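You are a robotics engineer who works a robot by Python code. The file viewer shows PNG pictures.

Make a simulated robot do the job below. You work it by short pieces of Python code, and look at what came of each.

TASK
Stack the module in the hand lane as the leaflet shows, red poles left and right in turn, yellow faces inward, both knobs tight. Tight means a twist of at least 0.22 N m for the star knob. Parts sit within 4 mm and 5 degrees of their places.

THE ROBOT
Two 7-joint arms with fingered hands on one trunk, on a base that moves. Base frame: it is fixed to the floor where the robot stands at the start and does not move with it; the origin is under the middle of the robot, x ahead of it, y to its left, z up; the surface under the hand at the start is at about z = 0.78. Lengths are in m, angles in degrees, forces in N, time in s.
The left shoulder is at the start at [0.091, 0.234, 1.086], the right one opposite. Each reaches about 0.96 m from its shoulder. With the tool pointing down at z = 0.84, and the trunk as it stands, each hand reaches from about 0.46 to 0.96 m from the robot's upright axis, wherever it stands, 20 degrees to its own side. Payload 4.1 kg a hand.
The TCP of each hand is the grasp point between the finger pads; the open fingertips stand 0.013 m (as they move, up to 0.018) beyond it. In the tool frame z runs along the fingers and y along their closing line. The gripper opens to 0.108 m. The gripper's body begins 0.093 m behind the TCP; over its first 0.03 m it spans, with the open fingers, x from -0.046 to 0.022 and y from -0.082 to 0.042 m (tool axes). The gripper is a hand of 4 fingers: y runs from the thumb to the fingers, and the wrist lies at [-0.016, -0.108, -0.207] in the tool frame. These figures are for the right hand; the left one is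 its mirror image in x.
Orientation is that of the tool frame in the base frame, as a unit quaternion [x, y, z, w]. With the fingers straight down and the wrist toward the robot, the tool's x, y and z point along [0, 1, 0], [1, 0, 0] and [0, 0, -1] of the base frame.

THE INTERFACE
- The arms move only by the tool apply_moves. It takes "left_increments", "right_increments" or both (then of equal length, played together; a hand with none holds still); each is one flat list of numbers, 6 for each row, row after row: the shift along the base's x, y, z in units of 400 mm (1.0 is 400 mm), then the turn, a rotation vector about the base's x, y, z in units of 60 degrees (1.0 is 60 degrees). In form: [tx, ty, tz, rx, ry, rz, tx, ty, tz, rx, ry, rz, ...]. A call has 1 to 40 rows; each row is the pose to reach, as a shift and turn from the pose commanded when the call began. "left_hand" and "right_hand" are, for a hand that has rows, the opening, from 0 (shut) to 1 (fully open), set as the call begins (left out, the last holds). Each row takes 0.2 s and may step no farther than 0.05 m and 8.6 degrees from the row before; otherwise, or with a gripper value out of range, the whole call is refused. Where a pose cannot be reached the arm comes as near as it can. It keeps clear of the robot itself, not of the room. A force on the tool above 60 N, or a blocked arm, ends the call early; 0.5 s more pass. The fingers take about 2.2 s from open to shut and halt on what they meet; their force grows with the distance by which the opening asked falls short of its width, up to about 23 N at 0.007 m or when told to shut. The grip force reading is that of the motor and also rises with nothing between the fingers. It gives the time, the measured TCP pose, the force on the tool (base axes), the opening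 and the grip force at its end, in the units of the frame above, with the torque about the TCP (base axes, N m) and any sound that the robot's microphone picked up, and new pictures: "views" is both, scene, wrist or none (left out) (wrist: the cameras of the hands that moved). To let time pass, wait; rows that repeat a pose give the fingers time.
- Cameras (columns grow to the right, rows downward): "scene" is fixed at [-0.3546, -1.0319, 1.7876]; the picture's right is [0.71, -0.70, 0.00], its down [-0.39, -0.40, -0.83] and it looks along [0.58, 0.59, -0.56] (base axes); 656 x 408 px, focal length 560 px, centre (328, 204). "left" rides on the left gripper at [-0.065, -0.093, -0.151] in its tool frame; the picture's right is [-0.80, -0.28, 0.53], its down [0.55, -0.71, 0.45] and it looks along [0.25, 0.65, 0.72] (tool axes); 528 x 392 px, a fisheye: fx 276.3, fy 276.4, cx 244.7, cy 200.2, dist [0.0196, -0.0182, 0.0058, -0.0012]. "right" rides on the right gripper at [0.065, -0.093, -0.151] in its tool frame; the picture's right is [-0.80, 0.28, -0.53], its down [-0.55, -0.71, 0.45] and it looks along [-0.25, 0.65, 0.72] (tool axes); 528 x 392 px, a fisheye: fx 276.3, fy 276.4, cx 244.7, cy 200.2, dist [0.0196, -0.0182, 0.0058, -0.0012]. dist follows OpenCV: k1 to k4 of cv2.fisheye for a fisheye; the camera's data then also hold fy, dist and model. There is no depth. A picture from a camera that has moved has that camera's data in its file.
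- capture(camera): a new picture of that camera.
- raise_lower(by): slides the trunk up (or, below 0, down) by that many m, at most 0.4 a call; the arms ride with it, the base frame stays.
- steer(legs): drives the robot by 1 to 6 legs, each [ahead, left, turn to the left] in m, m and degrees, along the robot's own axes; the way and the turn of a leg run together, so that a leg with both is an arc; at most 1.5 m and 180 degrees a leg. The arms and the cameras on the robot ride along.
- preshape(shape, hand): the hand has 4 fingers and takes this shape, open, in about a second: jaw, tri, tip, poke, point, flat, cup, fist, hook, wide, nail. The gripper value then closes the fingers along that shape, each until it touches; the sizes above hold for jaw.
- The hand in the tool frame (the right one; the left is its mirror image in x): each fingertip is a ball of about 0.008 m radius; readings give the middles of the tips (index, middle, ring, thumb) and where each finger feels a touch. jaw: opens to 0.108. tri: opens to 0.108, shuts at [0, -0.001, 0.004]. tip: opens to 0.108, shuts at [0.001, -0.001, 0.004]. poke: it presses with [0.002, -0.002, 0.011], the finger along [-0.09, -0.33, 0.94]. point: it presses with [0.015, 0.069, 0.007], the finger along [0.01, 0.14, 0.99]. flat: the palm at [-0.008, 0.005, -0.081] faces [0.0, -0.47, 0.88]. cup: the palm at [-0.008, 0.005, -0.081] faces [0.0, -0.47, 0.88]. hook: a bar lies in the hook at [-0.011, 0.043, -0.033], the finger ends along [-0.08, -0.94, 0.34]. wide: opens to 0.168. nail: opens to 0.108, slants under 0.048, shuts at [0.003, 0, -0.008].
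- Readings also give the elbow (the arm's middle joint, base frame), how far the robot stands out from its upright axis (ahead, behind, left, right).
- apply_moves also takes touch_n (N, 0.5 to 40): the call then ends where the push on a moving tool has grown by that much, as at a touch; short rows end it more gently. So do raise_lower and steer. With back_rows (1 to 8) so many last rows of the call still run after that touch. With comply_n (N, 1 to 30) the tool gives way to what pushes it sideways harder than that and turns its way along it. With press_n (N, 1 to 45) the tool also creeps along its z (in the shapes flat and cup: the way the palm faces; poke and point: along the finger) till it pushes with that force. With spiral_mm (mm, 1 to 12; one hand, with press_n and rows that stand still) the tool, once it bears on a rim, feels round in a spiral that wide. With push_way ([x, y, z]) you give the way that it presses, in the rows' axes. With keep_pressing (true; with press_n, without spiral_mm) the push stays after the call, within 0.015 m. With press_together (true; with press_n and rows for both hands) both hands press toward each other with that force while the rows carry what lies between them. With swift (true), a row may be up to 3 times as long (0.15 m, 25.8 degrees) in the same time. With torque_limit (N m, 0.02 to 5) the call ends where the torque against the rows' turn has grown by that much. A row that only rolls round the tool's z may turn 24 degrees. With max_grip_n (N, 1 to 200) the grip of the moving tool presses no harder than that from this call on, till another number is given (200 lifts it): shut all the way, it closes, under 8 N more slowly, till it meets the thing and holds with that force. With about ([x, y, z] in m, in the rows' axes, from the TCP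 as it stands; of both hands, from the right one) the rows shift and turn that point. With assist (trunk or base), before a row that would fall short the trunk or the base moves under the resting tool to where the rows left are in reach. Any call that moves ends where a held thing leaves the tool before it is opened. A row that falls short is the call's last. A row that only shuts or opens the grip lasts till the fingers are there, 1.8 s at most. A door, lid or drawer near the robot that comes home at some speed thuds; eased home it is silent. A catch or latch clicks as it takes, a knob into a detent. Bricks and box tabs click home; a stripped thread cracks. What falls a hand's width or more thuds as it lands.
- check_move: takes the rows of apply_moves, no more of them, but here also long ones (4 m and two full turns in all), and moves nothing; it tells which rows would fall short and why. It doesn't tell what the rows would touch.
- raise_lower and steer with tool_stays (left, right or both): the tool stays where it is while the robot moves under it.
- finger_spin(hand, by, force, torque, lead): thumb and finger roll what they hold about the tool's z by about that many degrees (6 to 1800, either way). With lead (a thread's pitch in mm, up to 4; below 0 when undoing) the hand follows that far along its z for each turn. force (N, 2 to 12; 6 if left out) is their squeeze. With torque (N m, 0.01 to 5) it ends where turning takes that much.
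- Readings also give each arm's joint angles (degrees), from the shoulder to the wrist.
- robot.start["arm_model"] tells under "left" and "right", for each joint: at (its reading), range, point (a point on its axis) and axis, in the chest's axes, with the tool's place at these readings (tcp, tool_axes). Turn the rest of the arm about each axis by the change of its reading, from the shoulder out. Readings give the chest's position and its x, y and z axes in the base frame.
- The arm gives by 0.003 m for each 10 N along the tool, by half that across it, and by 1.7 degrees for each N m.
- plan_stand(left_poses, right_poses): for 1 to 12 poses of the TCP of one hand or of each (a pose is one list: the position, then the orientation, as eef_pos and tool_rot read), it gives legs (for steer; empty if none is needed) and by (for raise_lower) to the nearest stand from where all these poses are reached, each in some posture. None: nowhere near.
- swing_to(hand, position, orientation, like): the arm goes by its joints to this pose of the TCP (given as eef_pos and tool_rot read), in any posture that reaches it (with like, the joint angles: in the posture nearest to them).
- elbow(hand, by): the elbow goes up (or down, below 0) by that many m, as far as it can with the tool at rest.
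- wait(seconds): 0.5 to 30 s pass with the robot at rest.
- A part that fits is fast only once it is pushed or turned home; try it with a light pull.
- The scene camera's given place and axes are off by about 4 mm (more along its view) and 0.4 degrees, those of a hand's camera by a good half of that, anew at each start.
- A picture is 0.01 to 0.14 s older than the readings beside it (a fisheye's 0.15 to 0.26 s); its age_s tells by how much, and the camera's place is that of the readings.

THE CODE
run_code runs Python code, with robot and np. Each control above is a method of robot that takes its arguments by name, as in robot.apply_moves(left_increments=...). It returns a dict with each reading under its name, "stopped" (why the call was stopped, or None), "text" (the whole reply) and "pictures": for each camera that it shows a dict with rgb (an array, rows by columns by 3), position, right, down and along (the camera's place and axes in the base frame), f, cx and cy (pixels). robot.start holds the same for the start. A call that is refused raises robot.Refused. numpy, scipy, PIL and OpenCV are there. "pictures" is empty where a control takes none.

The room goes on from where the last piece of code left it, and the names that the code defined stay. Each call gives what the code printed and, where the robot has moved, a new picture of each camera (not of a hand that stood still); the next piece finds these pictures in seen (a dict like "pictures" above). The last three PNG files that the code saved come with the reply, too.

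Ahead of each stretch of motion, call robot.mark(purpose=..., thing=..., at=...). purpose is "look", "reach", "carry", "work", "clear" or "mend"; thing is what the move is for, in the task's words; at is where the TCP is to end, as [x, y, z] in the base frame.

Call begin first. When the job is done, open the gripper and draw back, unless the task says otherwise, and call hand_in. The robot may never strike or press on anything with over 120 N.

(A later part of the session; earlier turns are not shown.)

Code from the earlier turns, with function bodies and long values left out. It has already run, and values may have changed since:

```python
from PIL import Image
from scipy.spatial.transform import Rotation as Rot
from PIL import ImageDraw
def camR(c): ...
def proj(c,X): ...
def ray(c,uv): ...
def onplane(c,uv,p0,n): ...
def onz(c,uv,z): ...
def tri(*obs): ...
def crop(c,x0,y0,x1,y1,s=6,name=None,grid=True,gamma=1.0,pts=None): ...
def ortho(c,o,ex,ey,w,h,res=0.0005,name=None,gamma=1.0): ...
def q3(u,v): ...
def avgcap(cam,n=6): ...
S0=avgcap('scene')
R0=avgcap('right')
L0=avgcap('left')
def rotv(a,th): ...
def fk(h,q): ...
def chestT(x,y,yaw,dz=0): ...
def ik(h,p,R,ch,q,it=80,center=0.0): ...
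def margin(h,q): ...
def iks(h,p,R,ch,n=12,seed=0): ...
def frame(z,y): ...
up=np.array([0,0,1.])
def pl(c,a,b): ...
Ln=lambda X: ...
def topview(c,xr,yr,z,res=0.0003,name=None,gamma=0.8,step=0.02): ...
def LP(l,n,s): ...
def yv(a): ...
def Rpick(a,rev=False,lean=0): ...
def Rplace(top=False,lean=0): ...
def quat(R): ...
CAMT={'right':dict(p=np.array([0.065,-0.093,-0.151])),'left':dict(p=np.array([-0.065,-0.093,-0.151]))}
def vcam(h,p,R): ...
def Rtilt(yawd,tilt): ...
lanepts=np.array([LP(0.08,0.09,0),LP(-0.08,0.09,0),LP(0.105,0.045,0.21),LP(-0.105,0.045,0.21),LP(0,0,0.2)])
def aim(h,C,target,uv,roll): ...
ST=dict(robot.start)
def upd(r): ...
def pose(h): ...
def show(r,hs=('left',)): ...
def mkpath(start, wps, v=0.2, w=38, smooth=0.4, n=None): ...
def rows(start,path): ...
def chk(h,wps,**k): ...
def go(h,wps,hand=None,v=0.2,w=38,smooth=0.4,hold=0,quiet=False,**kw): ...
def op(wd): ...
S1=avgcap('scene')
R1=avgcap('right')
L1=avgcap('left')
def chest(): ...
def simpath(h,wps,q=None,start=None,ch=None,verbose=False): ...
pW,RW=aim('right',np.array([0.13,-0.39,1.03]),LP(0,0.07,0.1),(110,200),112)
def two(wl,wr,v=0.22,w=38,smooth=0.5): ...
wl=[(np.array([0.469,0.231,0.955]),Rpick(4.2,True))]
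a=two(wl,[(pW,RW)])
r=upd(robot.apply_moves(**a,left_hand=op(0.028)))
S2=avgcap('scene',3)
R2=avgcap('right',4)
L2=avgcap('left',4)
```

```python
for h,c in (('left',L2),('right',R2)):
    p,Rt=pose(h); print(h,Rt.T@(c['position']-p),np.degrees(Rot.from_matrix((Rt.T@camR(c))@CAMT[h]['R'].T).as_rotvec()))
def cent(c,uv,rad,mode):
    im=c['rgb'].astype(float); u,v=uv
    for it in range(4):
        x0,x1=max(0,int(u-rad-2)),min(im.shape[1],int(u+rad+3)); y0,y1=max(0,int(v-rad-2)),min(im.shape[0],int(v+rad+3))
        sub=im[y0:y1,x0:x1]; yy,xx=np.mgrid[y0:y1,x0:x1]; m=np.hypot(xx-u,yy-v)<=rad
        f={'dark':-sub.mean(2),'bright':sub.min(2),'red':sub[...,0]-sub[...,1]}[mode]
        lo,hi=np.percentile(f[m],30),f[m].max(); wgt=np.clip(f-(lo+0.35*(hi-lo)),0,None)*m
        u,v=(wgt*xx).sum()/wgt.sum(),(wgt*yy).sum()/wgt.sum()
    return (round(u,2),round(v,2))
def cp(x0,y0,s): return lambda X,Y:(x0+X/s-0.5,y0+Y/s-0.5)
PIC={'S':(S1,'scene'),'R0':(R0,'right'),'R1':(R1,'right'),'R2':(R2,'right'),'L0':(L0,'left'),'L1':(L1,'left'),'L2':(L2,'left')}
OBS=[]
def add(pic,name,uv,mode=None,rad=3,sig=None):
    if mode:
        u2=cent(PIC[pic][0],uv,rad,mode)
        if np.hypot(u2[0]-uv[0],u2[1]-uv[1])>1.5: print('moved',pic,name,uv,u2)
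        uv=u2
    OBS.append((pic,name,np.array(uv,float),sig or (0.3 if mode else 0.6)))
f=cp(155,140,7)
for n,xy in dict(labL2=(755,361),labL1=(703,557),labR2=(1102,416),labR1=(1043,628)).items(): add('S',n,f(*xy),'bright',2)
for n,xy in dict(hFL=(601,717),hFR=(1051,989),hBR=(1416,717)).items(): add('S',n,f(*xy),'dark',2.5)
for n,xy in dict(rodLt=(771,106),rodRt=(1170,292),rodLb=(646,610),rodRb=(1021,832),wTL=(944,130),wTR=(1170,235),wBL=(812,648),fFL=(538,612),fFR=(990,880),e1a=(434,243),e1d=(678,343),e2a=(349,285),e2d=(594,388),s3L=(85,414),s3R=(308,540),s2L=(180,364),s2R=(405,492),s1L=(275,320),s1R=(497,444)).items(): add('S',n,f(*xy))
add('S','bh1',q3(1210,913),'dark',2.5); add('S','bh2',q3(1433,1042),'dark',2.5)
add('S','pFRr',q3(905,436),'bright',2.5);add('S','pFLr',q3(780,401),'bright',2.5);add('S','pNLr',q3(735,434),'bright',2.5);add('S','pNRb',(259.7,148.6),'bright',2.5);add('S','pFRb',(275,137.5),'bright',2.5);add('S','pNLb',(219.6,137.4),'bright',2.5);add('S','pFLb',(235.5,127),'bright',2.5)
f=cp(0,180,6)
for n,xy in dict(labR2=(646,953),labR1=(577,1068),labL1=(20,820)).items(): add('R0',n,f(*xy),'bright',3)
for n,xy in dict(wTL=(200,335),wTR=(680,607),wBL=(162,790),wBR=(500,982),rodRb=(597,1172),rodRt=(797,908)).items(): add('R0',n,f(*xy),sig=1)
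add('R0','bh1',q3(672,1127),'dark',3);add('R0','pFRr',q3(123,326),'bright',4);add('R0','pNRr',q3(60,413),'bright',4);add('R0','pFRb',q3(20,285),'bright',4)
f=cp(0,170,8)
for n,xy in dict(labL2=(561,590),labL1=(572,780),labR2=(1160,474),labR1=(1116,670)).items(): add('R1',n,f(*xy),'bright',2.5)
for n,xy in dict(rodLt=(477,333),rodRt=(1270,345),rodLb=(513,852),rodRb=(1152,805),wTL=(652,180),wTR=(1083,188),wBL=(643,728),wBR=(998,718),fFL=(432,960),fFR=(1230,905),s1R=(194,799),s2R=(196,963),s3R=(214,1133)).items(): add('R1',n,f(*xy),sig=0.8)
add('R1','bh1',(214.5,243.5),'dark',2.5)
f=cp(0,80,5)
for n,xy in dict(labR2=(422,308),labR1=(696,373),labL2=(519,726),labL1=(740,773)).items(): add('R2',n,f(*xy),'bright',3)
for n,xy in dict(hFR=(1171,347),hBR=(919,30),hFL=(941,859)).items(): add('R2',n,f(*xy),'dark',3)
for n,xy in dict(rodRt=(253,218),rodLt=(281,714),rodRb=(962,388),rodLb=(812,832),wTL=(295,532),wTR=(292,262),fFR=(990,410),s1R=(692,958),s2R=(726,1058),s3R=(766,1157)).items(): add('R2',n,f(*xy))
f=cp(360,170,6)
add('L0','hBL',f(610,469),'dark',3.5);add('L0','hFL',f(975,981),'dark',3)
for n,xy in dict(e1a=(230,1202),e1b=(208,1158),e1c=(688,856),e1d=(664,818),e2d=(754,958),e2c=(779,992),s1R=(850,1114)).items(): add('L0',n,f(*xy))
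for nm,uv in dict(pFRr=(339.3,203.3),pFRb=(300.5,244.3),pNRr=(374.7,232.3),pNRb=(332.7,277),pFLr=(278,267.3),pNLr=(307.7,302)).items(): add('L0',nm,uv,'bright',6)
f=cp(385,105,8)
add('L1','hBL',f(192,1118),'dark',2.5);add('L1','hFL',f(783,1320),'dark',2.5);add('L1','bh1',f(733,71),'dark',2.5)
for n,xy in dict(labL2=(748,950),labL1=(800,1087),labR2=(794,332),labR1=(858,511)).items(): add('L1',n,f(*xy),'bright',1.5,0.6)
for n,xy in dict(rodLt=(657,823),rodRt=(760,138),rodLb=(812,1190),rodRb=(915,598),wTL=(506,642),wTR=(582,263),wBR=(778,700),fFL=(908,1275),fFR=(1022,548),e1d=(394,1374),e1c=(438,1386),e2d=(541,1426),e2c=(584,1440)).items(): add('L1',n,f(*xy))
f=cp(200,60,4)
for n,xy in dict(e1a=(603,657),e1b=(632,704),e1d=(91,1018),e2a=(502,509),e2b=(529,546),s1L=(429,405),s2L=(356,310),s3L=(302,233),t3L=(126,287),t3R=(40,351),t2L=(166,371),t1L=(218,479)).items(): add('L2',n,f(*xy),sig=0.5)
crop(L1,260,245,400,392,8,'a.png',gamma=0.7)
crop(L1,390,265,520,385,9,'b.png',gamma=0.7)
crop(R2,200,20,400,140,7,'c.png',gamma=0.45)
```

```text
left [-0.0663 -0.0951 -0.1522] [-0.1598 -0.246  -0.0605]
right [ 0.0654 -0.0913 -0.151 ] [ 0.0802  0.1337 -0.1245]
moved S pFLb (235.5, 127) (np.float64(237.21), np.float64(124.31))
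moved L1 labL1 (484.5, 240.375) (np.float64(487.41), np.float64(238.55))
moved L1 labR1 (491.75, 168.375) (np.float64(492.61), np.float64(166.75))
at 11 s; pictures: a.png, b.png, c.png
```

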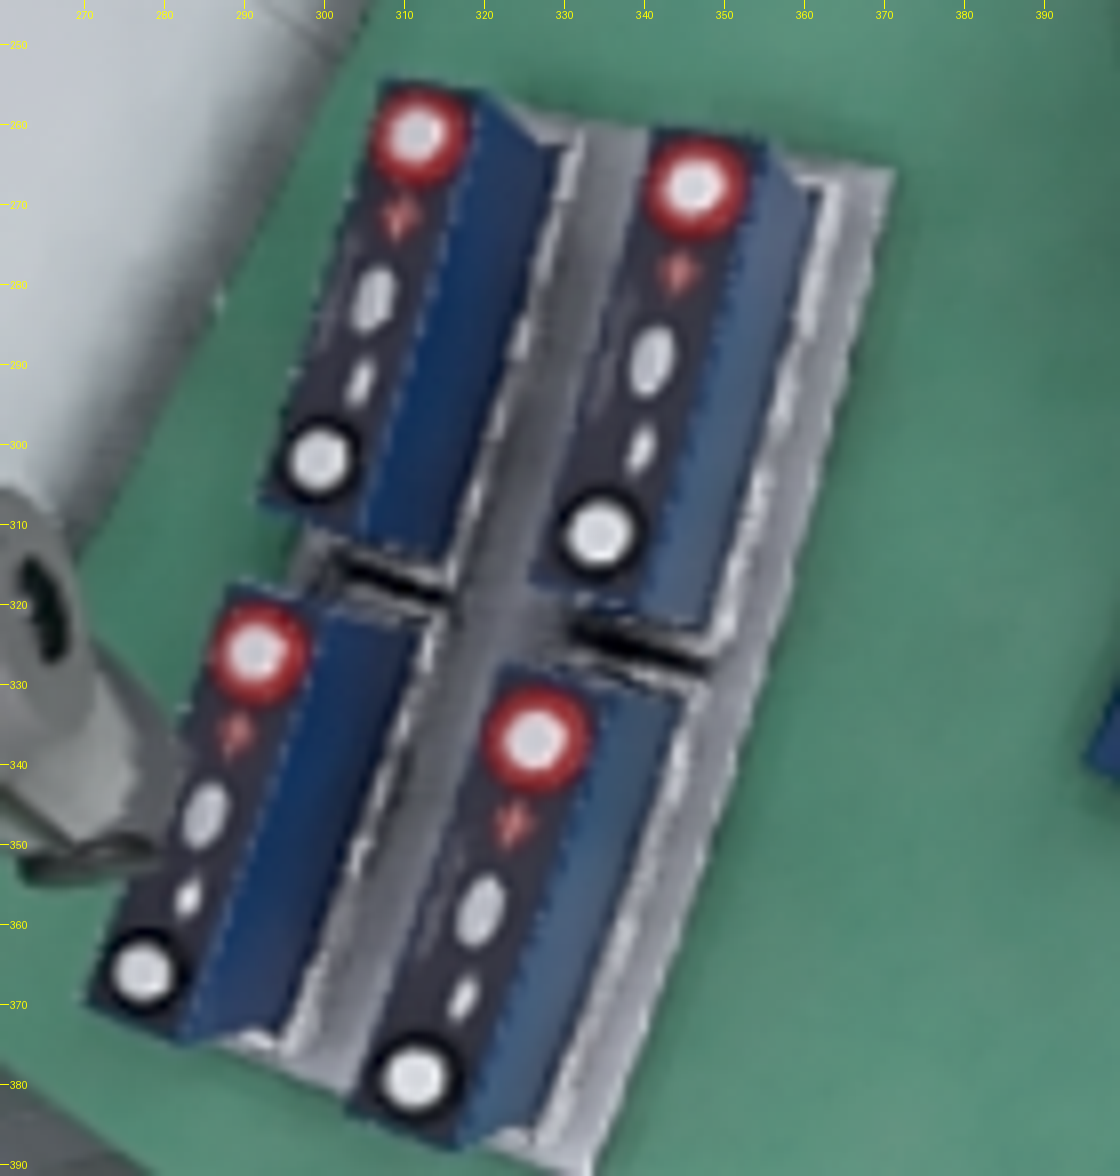

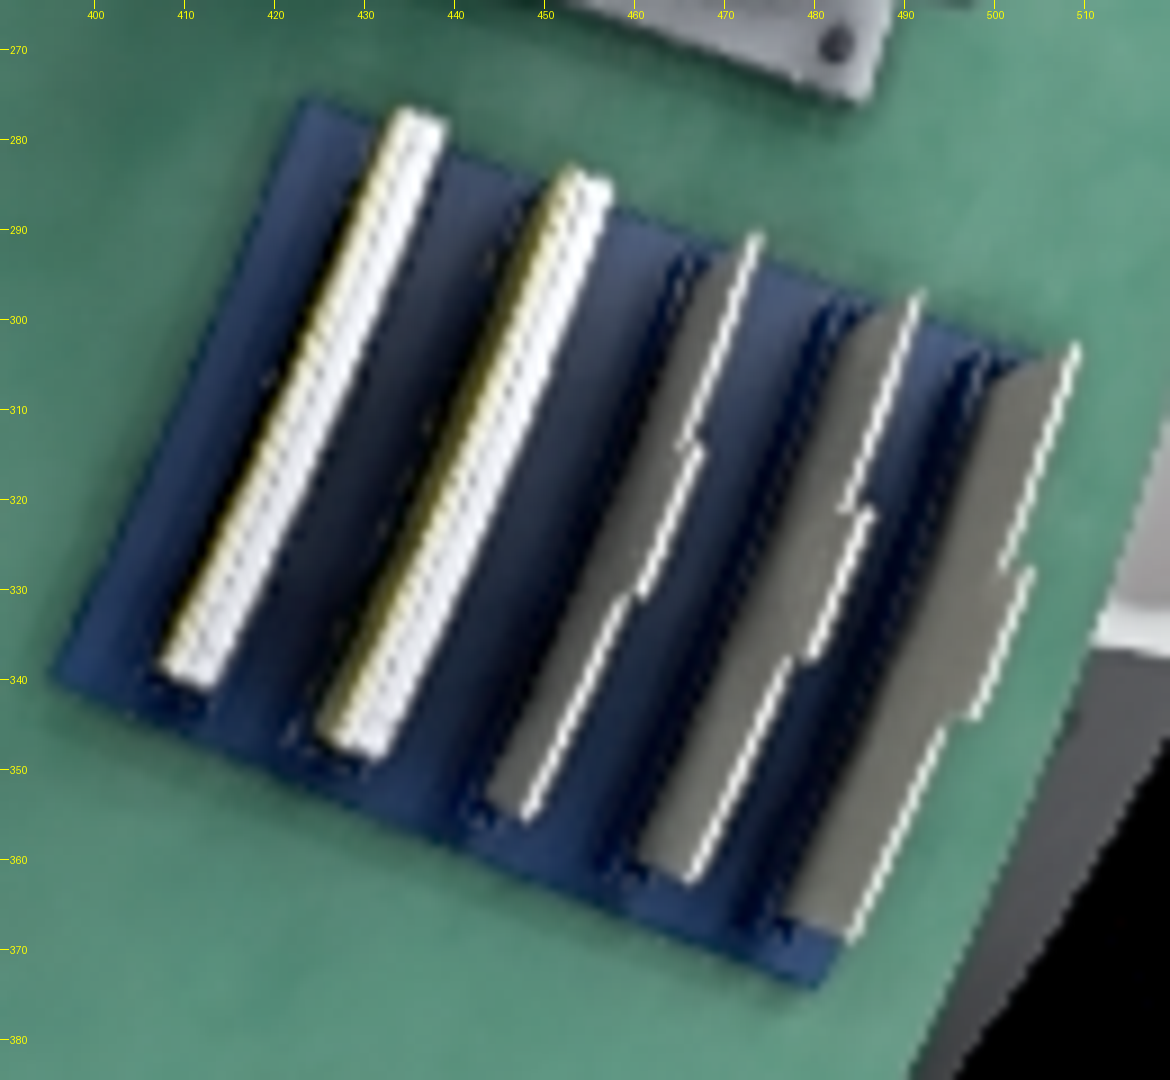

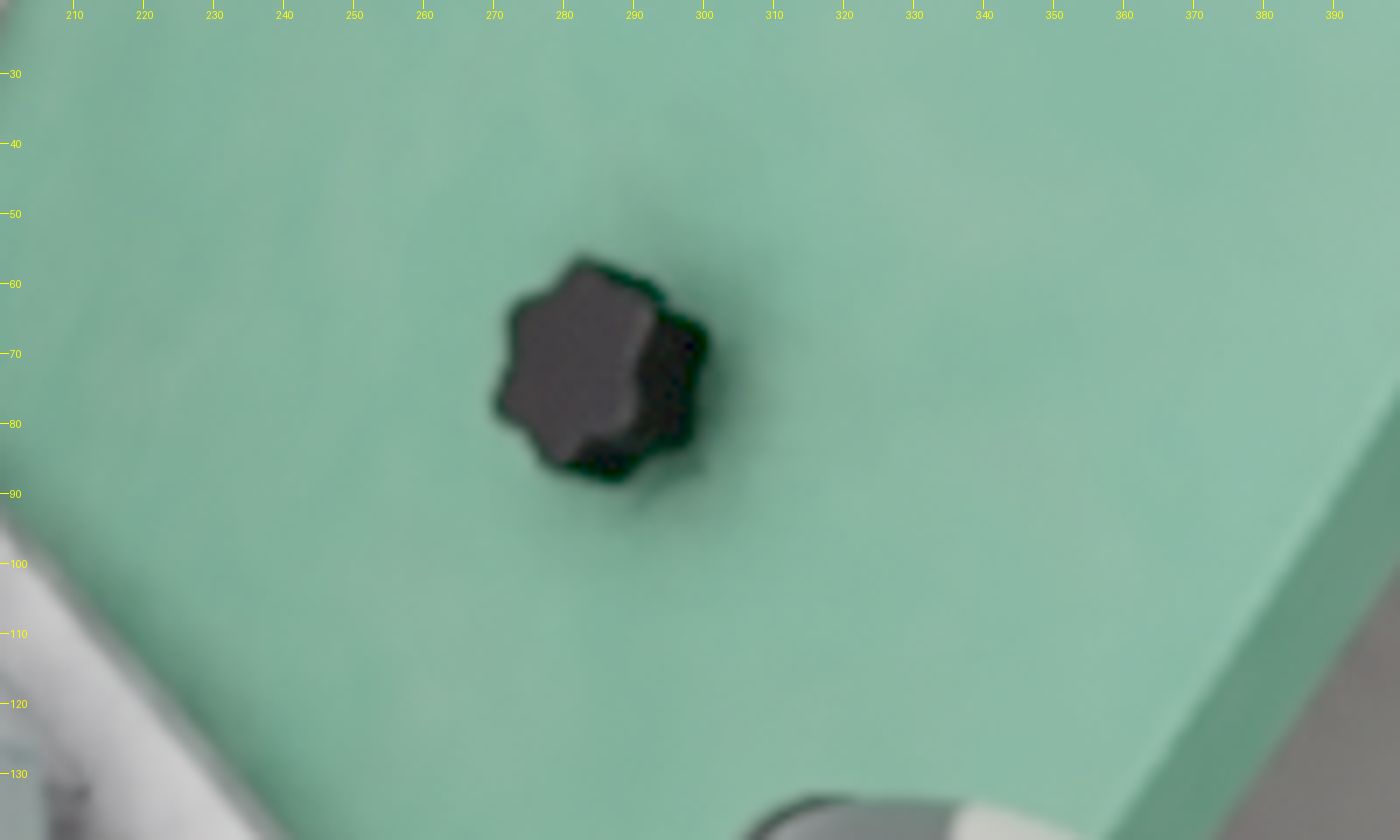

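```python
for h in CAMT: CAMT[h]['p']=np.array([-0.065 if h=='left' else 0.065,-0.093,-0.151])
def tcp_from_cam(h,c):
    R=camR(c)@CAMT[h]['R'].T; return c['position']-R@CAMT[h]['p'],R
for h,cs in (('left',(L0,L1,L2)),('right',(R0,R1,R2))):
    for c in cs: p,R=tcp_from_cam(h,c); print(h,p,Rot.from_matrix(R).as_quat())
    inc=np.array(a[h+'_increments'][-6:]); p1,Ra=tcp_from_cam(h,cs[1]); p2,Rb=tcp_from_cam(h,cs[2])
    print(' cmd',inc[:3]*0.4,inc[3:]*60,'cam',p2-p1,np.degrees(Rot.from_matrix(Rb@Ra.T).as_rotvec()))
OBS=[o for o in OBS if not ((o[0]=='S' and o[1]=='pFLb') or (o[0]=='L1' and o[1].startswith('lab')))]
f=cp(385,105,8)
for n,xy in dict(labL2=(748,950),labL1=(800,1087),labR2=(794,332),labR1=(858,511)).items(): add('L1',n,f(*xy))
f=cp(260,245,8)
for n,xy in dict(pFRr=(418,134),pFRb=(318,460),pNRr=(694,186),pNRb=(599,534),pFLr=(257,652),pFLb=(143,973),pNLr=(536,741),pNLb=(414,1078)).items(): add('L1',n,f(*xy),'bright',4.5)
f=cp(390,265,9)
for n,xy in dict(e1b=(158,673),e1a=(210,692),e2b=(326,742),e2a=(382,762),s1R=(758,233),s1L=(524,821),s2R=(919,291),s2L=(688,881),s3R=(1075,343),s3L=(850,941),t1R=(699,446),t1L=(640,597),t2R=(868,509),t2L=(810,660),t3R=(1028,567),t3L=(972,719)).items(): add('L1',n,f(*xy))
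from scipy.optimize import least_squares
def corr(c,e,d=None):
    c2=dict(c); R=camR(c); Rn=R@Rot.from_rotvec(e[3:]).as_matrix(); p=c['position']+R@e[:3]
    if d is not None: Rn=Rot.from_rotvec(d[3:]).as_matrix()@Rn; p=p+d[:3]
    c2.update(position=p,right=Rn[:,0],down=Rn[:,1],along=Rn[:,2]); return c2
def BA(sp=0.0007,sr=0.001):
    names=sorted({o[1] for o in OBS if sum(q[1]==o[1] for q in OBS)>=2}); pics=[k for k in PIC if PIC[k][1]!='scene']
    X0=[tri(*[(PIC[o[0]][0],o[2]) for o in OBS if o[1]==n])[0] for n in names]
    cams=['scene','left','right']; x0=np.r_[np.zeros(18+6*len(pics)),np.ravel(X0)]
    grp={k:[o for o in OBS if o[0]==k and o[1] in names] for k in PIC}
    def un(x):
        E={c:x[6*i:6*i+6] for i,c in enumerate(cams)}; D={k:x[18+6*i:24+6*i] for i,k in enumerate(pics)}
        X=dict(zip(names,x[18+6*len(pics):].reshape(-1,3))); return E,D,X
    def fun(x):
        E,D,X=un(x); r=[]
        for k,os in grp.items():
            if not os: continue
            c=corr(PIC[k][0],E[PIC[k][1]],D.get(k))
            r.append(((proj(c,np.array([X[o[1]] for o in os]))-np.array([o[2] for o in os]))/np.array([o[3] for o in os])[:,None]).ravel())
        r.append(E['scene']/np.r_[0.003,0.003,0.006,[0.005]*3])
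        for c in cams[1:]: r.append(E[c]/np.r_[[0.0017]*3,[0.003]*3])
        for k in pics: r.append(D[k]/np.r_[[sp]*3,[sr]*3])
        return np.concatenate(r)
    s=least_squares(fun,x0,loss='soft_l1',x_scale=1e-3); E,D,X=un(s.x)
    print('cost',s.cost,len(s.fun))
    for k,os in grp.items():
        c=corr(PIC[k][0],E[PIC[k][1]],D.get(k)); e=np.array([proj(c,X[o[1]])-o[2] for o in os])
        if len(e): print(k,'mean',e.mean(0),'rms',e.std(0),[(o[1],np.round(x,1).tolist()) for o,x in zip(os,e) if np.abs(x).max()>1.3], 'D',(D[k]*1000).round(1) if k in D else '')
    for c in cams: print(c,E[c][:3]*1000,np.degrees(E[c][3:]))
    return E,D,X
E,D,X=BA()
for k,v in X.items(): print(k,v)
```

```text
left [0.588  0.3338 1.2113] [ 0.7071  0.7071 -0.001  -0.    ]
left [0.5849 0.3063 1.3914] [ 0.8741  0.4858 -0.0013 -0.001 ]
left [0.4687 0.236  0.9583] [ 0.7335 -0.6797 -0.0035  0.0006]
 cmd [-0.1133 -0.0727 -0.4346] [  -0.2139   -0.0078 -143.9536] cam [-0.1162 -0.0703 -0.4331] [  -0.5748    0.389  -143.768 ]
right [ 0.5358 -0.1704  1.2309] [ 0.7066  0.7076 -0.001  -0.001 ]
right [ 0.2752 -0.0964  1.4096] [ 0.8729  0.4879  0.0005 -0.0023]
right [ 0.1898 -0.2489  0.923 ] [ 0.6739  0.2003  0.3633 -0.6113]
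 cmd [-0.0818 -0.1536 -0.4886] [ 91.1902  -2.7133 -19.8444] cam [-0.0855 -0.1525 -0.4866] [ 90.9561  -2.4392 -19.8215]
cost 44.06863303602694 352
S mean [-0.0312 -0.0088] rms [0.2793 0.2532] [] D 
R0 mean [-0.0318  0.0603] rms [0.4426 0.3647] [('rodRb', [-1.4, 0.3])] D [ 0.2  0.5  0.4  1.  -0.5  0.5]
R1 mean [0.0551 0.123 ] rms [0.826  0.6879] [('rodRb', [-0.9, 1.8]), ('fFL', [3.1, 0.8])] D [-0.8  0.2  0.1  0.1  1.5 -0.3]
R2 mean [ 0.0013 -0.003 ] rms [0.1844 0.1966] [] D [ 0.   0.1 -0.7 -0.4  0.3  0. ]
L0 mean [-0.0289 -0.0692] rms [0.1753 0.2558] [] D [ 0.4 -0.1  0.1 -0.  -0.3 -0.2]
L1 mean [0.0435 0.0241] rms [0.1939 0.2922] [] D [-0.7 -0.2 -0.1 -0.2  0.4  0.1]
L2 mean [-0.0093  0.0212] rms [0.0594 0.0616] [] D [ 0.5 -0.6 -0.1 -0.2 -0.2  0.1]
scene [ 0.7894 -3.1681  1.2289] [-0.0474 -0.4255  0.0978]
left [ 1.6163  2.7331 -2.1136] [-0.0248  0.0876  0.0088]
right [ 1.8958 -0.5116 -6.4807] [-0.0258 -0.0366  0.0041]
bh1 [ 0.4982 -0.4211  0.7918]
e1a [0.4516 0.305  0.8841]
e1b [0.4659 0.3059 0.8865]
e1c [0.4638 0.1562 0.8844]
e1d [0.4772 0.1574 0.8841]
e2a [0.4034 0.3008 0.8844]
e2b [0.4191 0.3024 0.8882]
e2c [0.4175 0.154  0.8912]
e2d [0.4297 0.1541 0.8852]
fFL [0.3358 0.0665 0.8635]
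fFR [ 0.3556 -0.1828  0.862 ]
hBL [0.5801 0.0841 0.7832]
hBR [ 0.5963 -0.17    0.7957]
hFL [0.3609 0.0705 0.7931]
hFR [ 0.3809 -0.184   0.7916]
labL1 [0.391  0.0304 0.8786]
labL2 [0.4252 0.0324 0.9567]
labR1 [ 0.4218 -0.1383  0.917 ]
labR2 [ 0.4563 -0.1357  0.9942]
pFLr [0.7208 0.4186 0.8913]
pFRb [0.7392 0.3574 0.8891]
pFRr [0.7686 0.2535 0.8896]
pNLb [0.6019 0.4979 0.8877]
pNLr [0.6315 0.3937 0.8877]
pNRb [0.6487 0.332  0.889 ]
pNRr [0.6783 0.2278 0.8885]
rodLb [0.3733 0.049  0.8517]
rodLt [0.4608 0.0545 1.0462]
rodRb [ 0.3909 -0.1595  0.8486]
rodRt [ 0.4768 -0.1542  1.0458]
s1L [0.363  0.2975 0.8856]
s1R [0.3756 0.1494 0.8851]
s2L [0.3155 0.293  0.8856]
s2R [0.3277 0.1458 0.886 ]
s3L [0.2669 0.29   0.8836]
s3R [0.2801 0.1416 0.8863]
t1L [0.367  0.2419 0.9081]
t2L [0.3193 0.2381 0.9086]
t3L [0.2719 0.2343 0.9082]
t3R [0.275  0.199  0.9089]
wBL [0.4229 0.0075 0.8291]
wBR [ 0.4302 -0.1127  0.8329]
wTL [0.5124 0.0131 1.0332]
wTR [ 0.522  -0.1056  1.033 ]
at 11 s; pictures: none, as the robot has not moved
```

```python
def tips_overlay(c,h,name,box,s=8,cs=None):
    p,R=tcp_from_cam(h,c); im=crop(c,*box,s,None,gamma=0.5); d=ImageDraw.Draw(im)
    for cc,col in ((c,(255,0,0)),(corr(c,E[h]),(0,255,255))):
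        for t in ST[h+'_fingertips']:
            X_=p+R@np.array(t); u,v=proj(cc,X_); rr=0.008/np.linalg.norm(X_-cc['position'])*276*s
            U,V=(u-box[0]+.5)*s,(v-box[1]+.5)*s; d.ellipse([U-rr,V-rr,U+rr,V+rr],outline=col)
    im.save(name)
tips_overlay(L2,'left','a.png',(180,160,300,310))
tips_overlay(R2,'right','b.png',(180,140,320,380),6)
# profile of the left hand in its y-z plane, seen by the right camera
p,R=tcp_from_cam('left',L2); c=corr(R2,E['right'])
im=Image.fromarray(ortho(c,p+0.012*R[:,0]-0.10*R[:,1]-0.16*R[:,2],R[:,1],R[:,2],0.2,0.2,0.0002,None,0.7)); d=ImageDraw.Draw(im)
for k in range(0,1001,100): d.line([k,0,k,1000],fill=(255,255,0) if k!=500 else (255,0,0)); d.line([0,k,1000,k],fill=(255,255,0) if k!=800 else (255,0,0))
im.save('c.png')
```

```text
at 11 s; pictures: a.png, b.png, c.png
```

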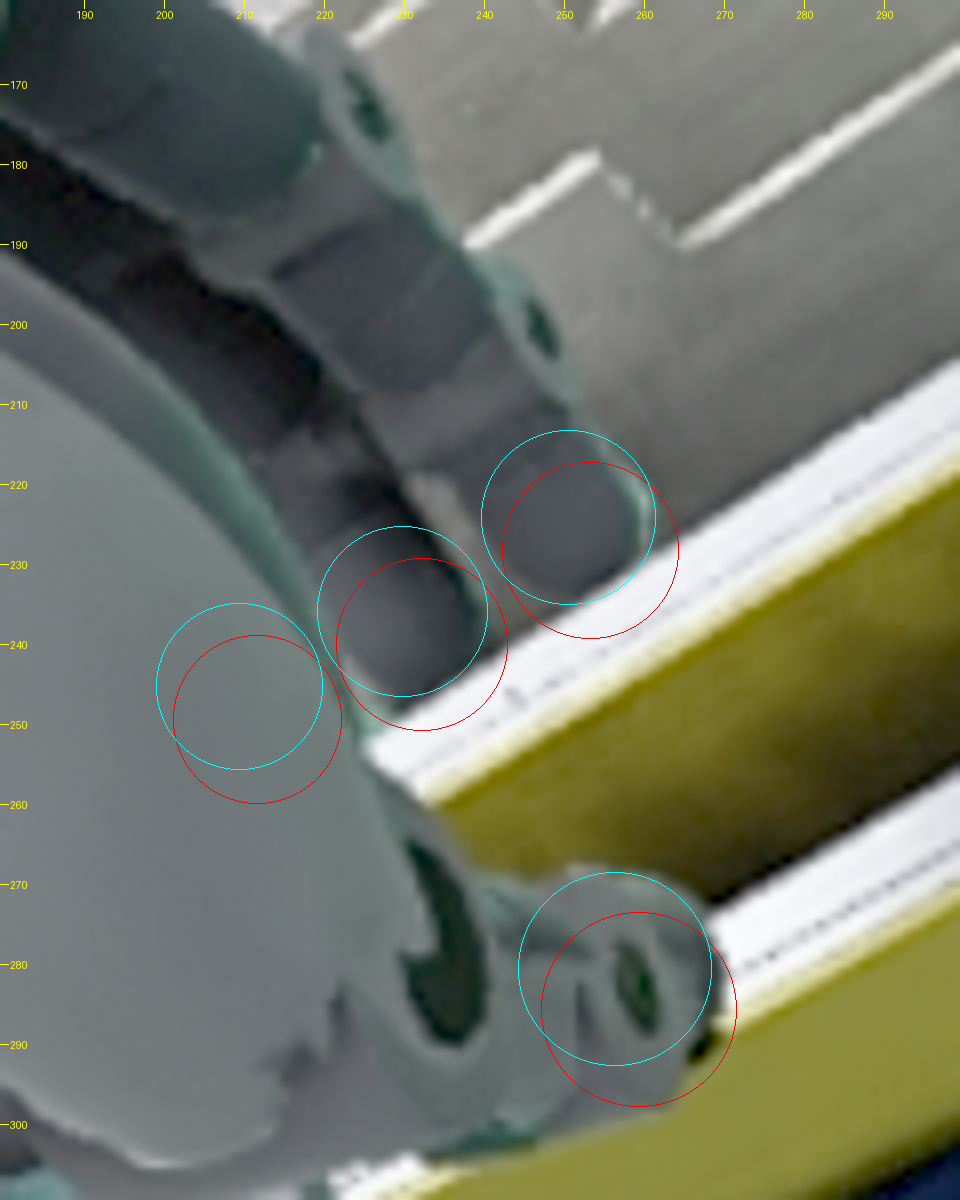

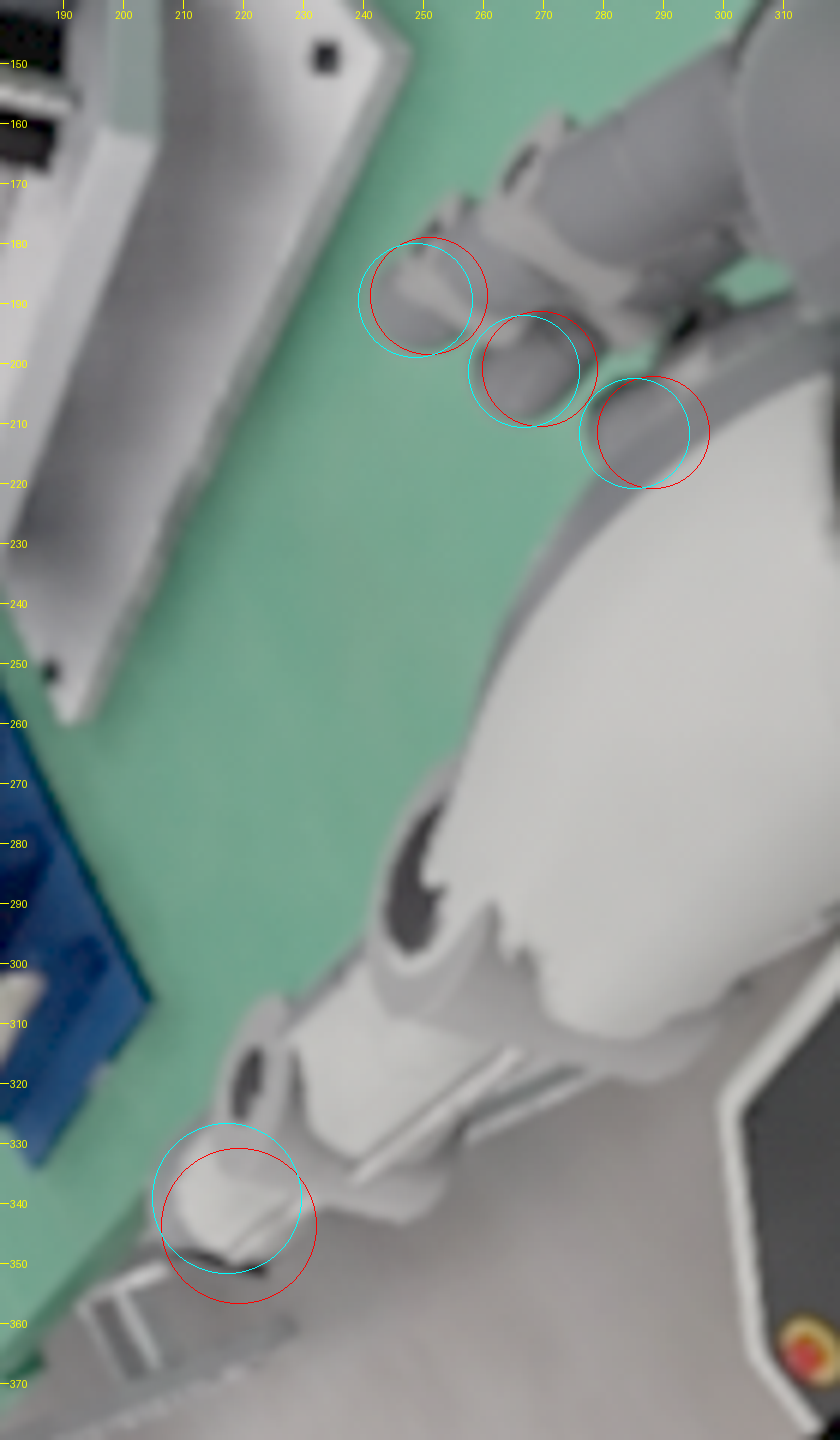

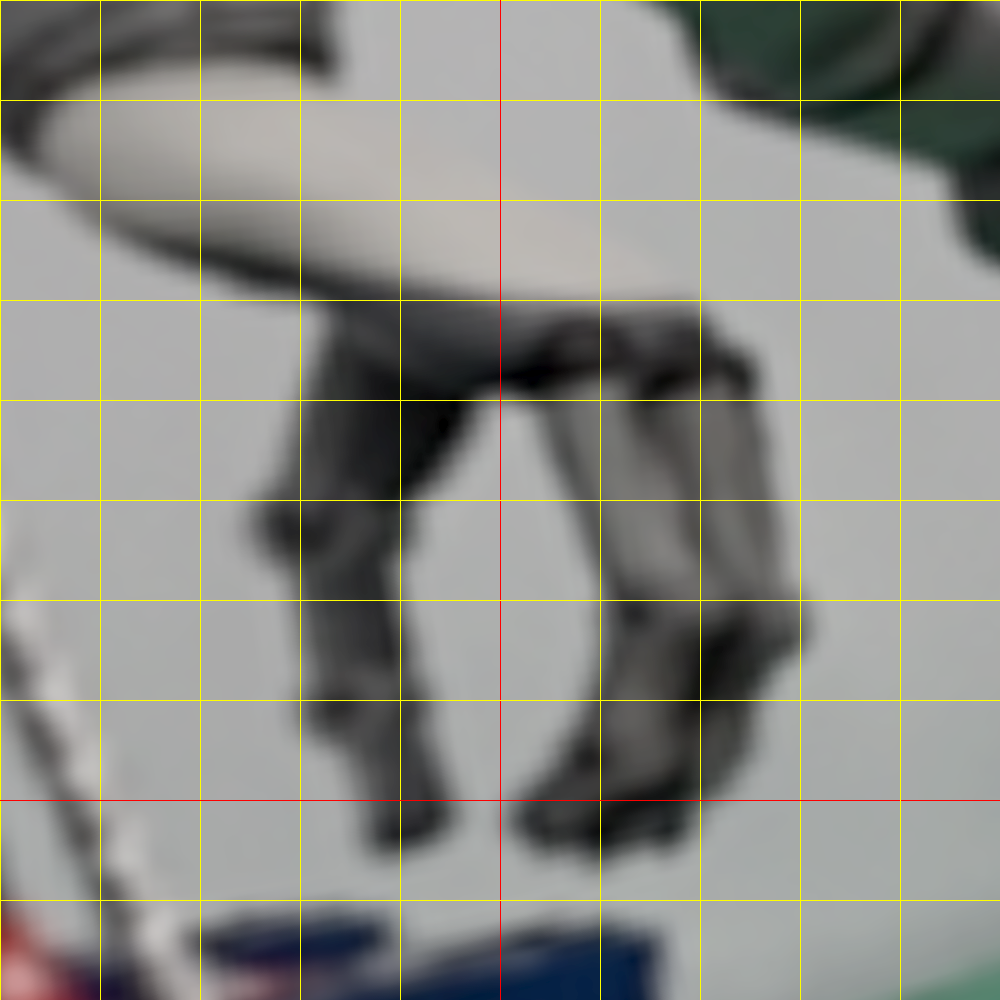

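```python
CMD={}
def campose(h):
    c=robot.capture(camera=h)['pictures'][h]; return tcp_from_cam(h,c)
def rpose(h): return np.array(ST[h+'_eef_pos'],float),Rot.from_quat(ST[h+'_tool_rot']).as_matrix()
def sync(h,verbose=True):
    p,R=campose(h); pr,Rr=rpose(h)
    if verbose:
        s=f'sync {h} cam {p} read-cam {(1000*(pr-p)).round(1)} {np.degrees(Rot.from_matrix(Rr@R.T).as_rotvec()).round(2)}'
        if h in CMD: s+=f' cam-cmd {(1000*(p-CMD[h][0])).round(1)} {np.degrees(Rot.from_matrix(R@CMD[h][1].T).as_rotvec()).round(2)}'
        print(s)
    CMD[h]=(p,R); return p,R
def pose(h): return CMD[h]
def go(h,wps,hand=None,v=0.2,w=38,smooth=0.4,hold=0,quiet=False,**kw):
    s=pose(h); pa=mkpath(s,wps,v,w,smooth) if wps else []
    pa=pa+[pa[-1] if pa else s]*hold
    while pa:
        m=len(pa) if len(pa)<=40 else min(40,(len(pa)+1)//2)
        part,pa=pa[:m],pa[m:]
        a={h+'_increments':rows(s,part)}
        if hand is not None: a[h+'_hand']=float(hand)
        r=upd(robot.apply_moves(**a,**kw))
        if not quiet or r['stopped']: show(r,(h,))
        if r['stopped']: sync(h); break
        s=part[-1]; CMD[h]=s
    return r
sync('left'); sync('right')
a1=np.array([0.4587,0.3055]); a2=np.array([0.4705,0.1568]); print(np.degrees(np.arctan2(a2[0]-a1[0],a1[1]-a2[1])))
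Rg=Rpick(4.5,True); cE=np.array([0.4646,0.2311,0.8848]); g=cE+yv(4.5)*0.001+[0,0,-0.009]
robot.mark(purpose='reach',thing='first end plate',at=g.tolist())
r=go('left',[(g+[0,0,0.05],Rg),(g+[0,0,0.024],Rg)],hand=op(0.023),v=0.1)
sync('left'); print(r['left_fingertips'])
L3=avgcap('left',3); c=corr(L3,E['left'])
topview(c,(0.40,0.50),(0.14,0.32),0.8848,res=0.00015,name='a.png',step=0.01)
```

```text
sync left cam [0.4687 0.236  0.9583] read-cam [-1.6 -2.  -1.1] [-0.23 -0.18 -0.06]
sync right cam [ 0.1898 -0.2489  0.923 ] read-cam [-1.9  0.2  0.4] [-0.12  0.16  0.03]
4.537164730546575
t 12.2 stopped: None
  left p [0.464, 0.2291, 0.8984] q [0.733, -0.68, 0.001, 0.001] F [0.3, 0.0, -0.6] T [0.0, 0.02, 0.0] w 0.0225 g 0.1 J [47.7, 48.8, -45.4, 102.0, 105.3, -97.7, -85.9]
  > left joints allow a turn about the tool's z of: [120.0, -170.0]
sync left cam [0.464  0.2298 0.8995] read-cam [ 0.  -0.7 -1.1] [ 0.07 -0.1   0.02] cam-cmd [-1.6 -1.3 -0.3] [-0.23  0.09 -0.22]
[[-0.009, 0.0193, 0.0053], [0.0101, 0.0198, 0.0031], [0.0261, 0.0198, 0.0002], [0.0014, -0.0202, 0.0029]]
at 12 s; pictures: scene, left, a.png
```

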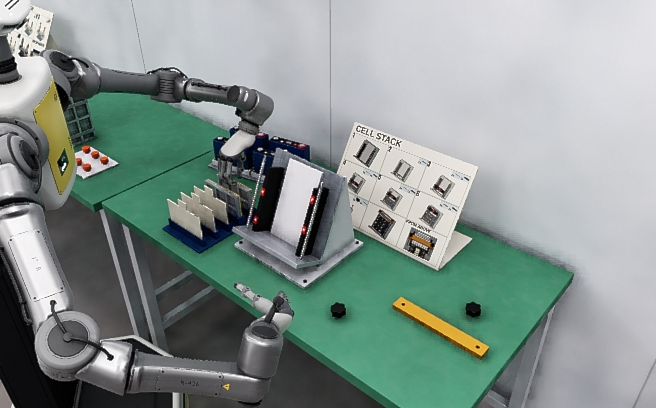

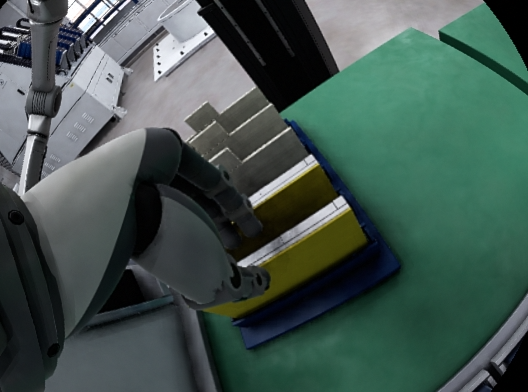

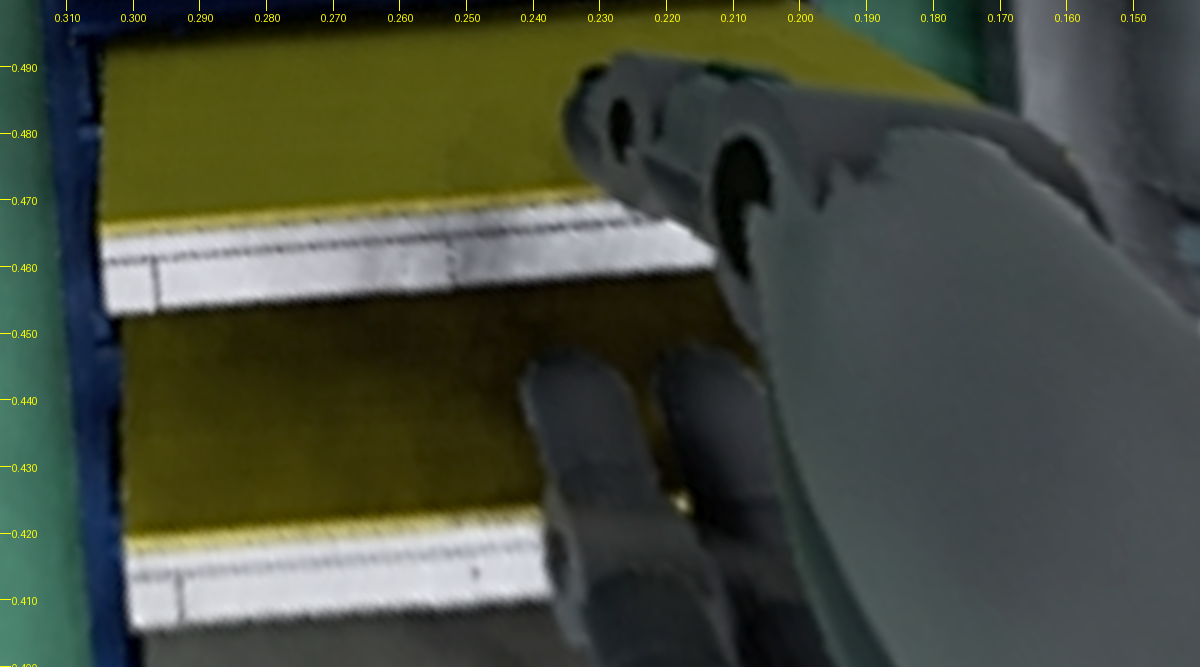

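```python
g=np.array([0.4658,0.2307,0.876])
r=go('left',[(g,Rg)],v=0.04,smooth=0.2,touch_n=5)
if not r['stopped']:
    r=go('left',[],hand=0,hold=2); print(r['left_fingertips']); print([k for k in r.keys()])
```

```text
t 13.6 stopped: None
  left p [0.4663, 0.2303, 0.8741] q [0.736, -0.677, 0.001, -0.003] F [0.7, 0.5, 0.4] T [-0.01, 0.01, -0.02] w 0.0222 g 0.1 J [46.3, 47.7, -46.6, 100.3, 102.9, -96.7, -87.4]
  > left_touch: [-, [0.0103, 0.0467, -0.0111], -, -]
  > left joints allow a turn about the tool's z of: [120.0, -180.0]
t 14.9 stopped: None
  left p [0.4663, 0.2304, 0.8738] q [0.735, -0.678, 0.001, -0.004] F [1.1, 0.2, -0.6] T [-0.03, -0.04, 0.02] w 0.0037 g 22.9 J [46.3, 47.7, -46.6, 100.3, 102.8, -96.7, -87.4]
  > left_mean force: [0.15, -0.02, 0.11]
  > left_touch: [[-0.009, 0.004, -0.0032], [0.0099, 0.0045, -0.0025], [0.027, 0.006, -0.0008], [-0.0001, -0.0079, 0.0034]]
  > right_mean force: [-0.03, 0.02, 0.15]
  > left joints allow a turn about the tool's z of: [120.0, -180.0]
[[-0.0087, 0.008, 0.005], [0.0097, 0.006, 0.0053], [0.0269, 0.0134, -0.0002], [-0.0004, -0.0152, 0.0028]]
['stopped', 'text', 'time_s', 'left_eef_pos', 'left_tool_rot', 'left_ft_force', 'left_mean force', 'left_ft_torque', 'left_gripper_width', 'left_grip_force', 'left_shape', 'left_fingertips', 'left_touch', 'left_joint angles', 'left_elbow', 'right_eef_pos', 'right_tool_rot', 'right_ft_force', 'right_mean force', 'right_ft_torque', 'right_gripper_width', 'right_grip_force', 'right_shape', 'right_fingertips', 'right_joint angles', 'right_elbow', "left joints allow a turn about the tool's z of", 'trunk travel left (down, up)', 'robot x, y, heading', 'stands out', 'chest position', 'chest axes', 'pictures']
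at 15 s; pictures: scene, left
```

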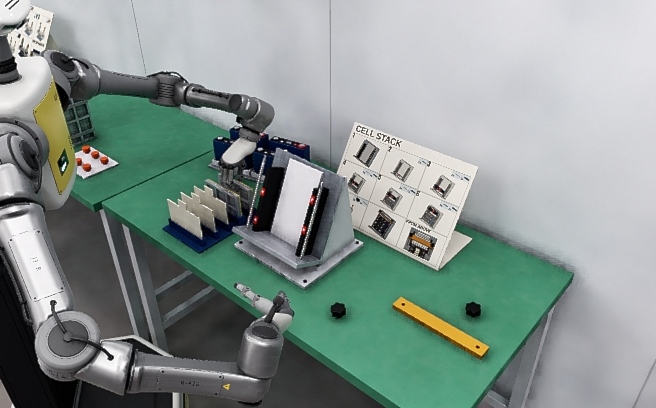

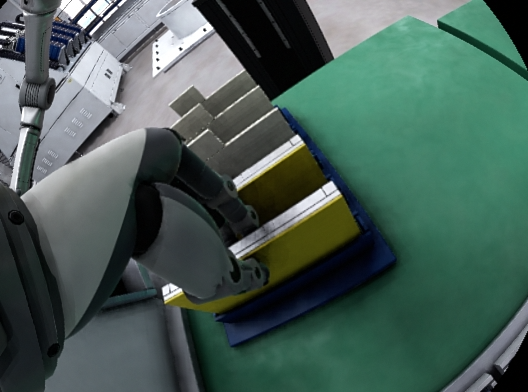

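```python
def lane_axes(yawd,tiltd):
    f_=yv(yawd); l_=np.array([-f_[1],f_[0],0]); t=np.radians(tiltd)
    return l_,-f_*np.cos(t)+up*np.sin(t),f_*np.sin(t)+up*np.cos(t)
dl=(X['rodLt']-X['rodLb'])+(X['rodRt']-X['rodRb'])+X['labL2']-X['labL1']+X['labR2']-X['labR1']; print('tilt',np.degrees(np.arccos(dl[2]/np.linalg.norm(dl))),'yaw',np.degrees(np.arctan2(dl[1],dl[0])))
dw=X['rodLt']-X['rodRt']+X['rodLb']-X['rodRb']+X['fFL']-X['fFR']+X['hFL']-X['hFR']; print('yaw',np.degrees(np.arctan2(-dw[0],dw[1])),dw)
YAW,TILT=4.5,24.0
lat,N_,S_=lane_axes(YAW,TILT)
OL=np.array([0.4265,-0.052,0.831])
Ln=lambda Xp:np.array([(Xp-OL)@lat,(Xp-OL)@N_,(Xp-OL)@S_])
for k in X:
    if k[:2] in('la','ro','wB','wT','fF'): print(k,(Ln(X[k])*1000).round(1))
robot.mark(purpose='carry',thing='first end plate',at=LP(0,0.082,0.01).tolist())
r=go('left',[(g+[0,0,0.04],Rg,0.06),(g+[0,0,0.125],Rg,0.15)],hold=0); print(r['left_fingertips'])
sync('left')
L4=avgcap('left',3); R4=avgcap('right',3)
crop(L4,120,140,440,392,4,'a.png',gamma=0.7); crop(R4,0,190,180,320,7,'b.png',gamma=0.6)
```

```text
tilt 23.918839459026156 yaw 3.617377770295491
yaw 4.55762645147949 [-0.0734  0.921   0.0066]
fFL [125.2  87.3  -3.3]
fFR [-124.9   86.5   -4.6]
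labL1 [84.9 45.8 31.7]
labL2 [ 84.2  46.3 117. ]
labR1 [-85.6  45.4  73.9]
labR2 [-85.8  45.3 158.5]
rodLb [104.8  49.6   0.6]
rodLt [103.4  48.6 213.9]
rodRb [-104.4   47.3   -1.8]
rodRt [-105.8   48.8  213.4]
wBL [59.6 -1.8 -1.3]
wBR [-60.8   1.8   1.3]
wTL [ 58.2  -0.7 221.7]
wTR [-61.   -0.9 221.6]
t 17.2 stopped: None
  left p [0.4672, 0.2299, 0.9996] q [0.735, -0.678, 0.002, -0.003] F [-1.3, -0.1, -3.2] T [-0.06, -0.04, 0.01] w 0.0005 g 22.7 J [56.8, 54.6, -44.2, 105.7, 116.5, -99.6, -79.3]
  > left_touch: [[-0.01, 0.003, 0.0003], [0.0094, -0.0004, 0.0023], [0.0267, 0.0046, 0.0002], [-0.0001, -0.0071, 0.0024]]
  > left joints allow a turn about the tool's z of: [120.0, -220.0]
[[-0.0101, 0.0054, 0.0044], [0.0095, 0.0043, 0.0027], [0.0288, 0.0113, -0.0015], [-0.0001, -0.012, 0.0027]]
sync left cam [0.4688 0.2297 0.9997] read-cam [-1.6  0.2 -0.1] [-0.09 -0.09 -0.15] cam-cmd [ 3.  -1.  -1.3] [ 0.18 -0.32  0.27]
at 17 s; pictures: scene, left, a.png, b.png
```

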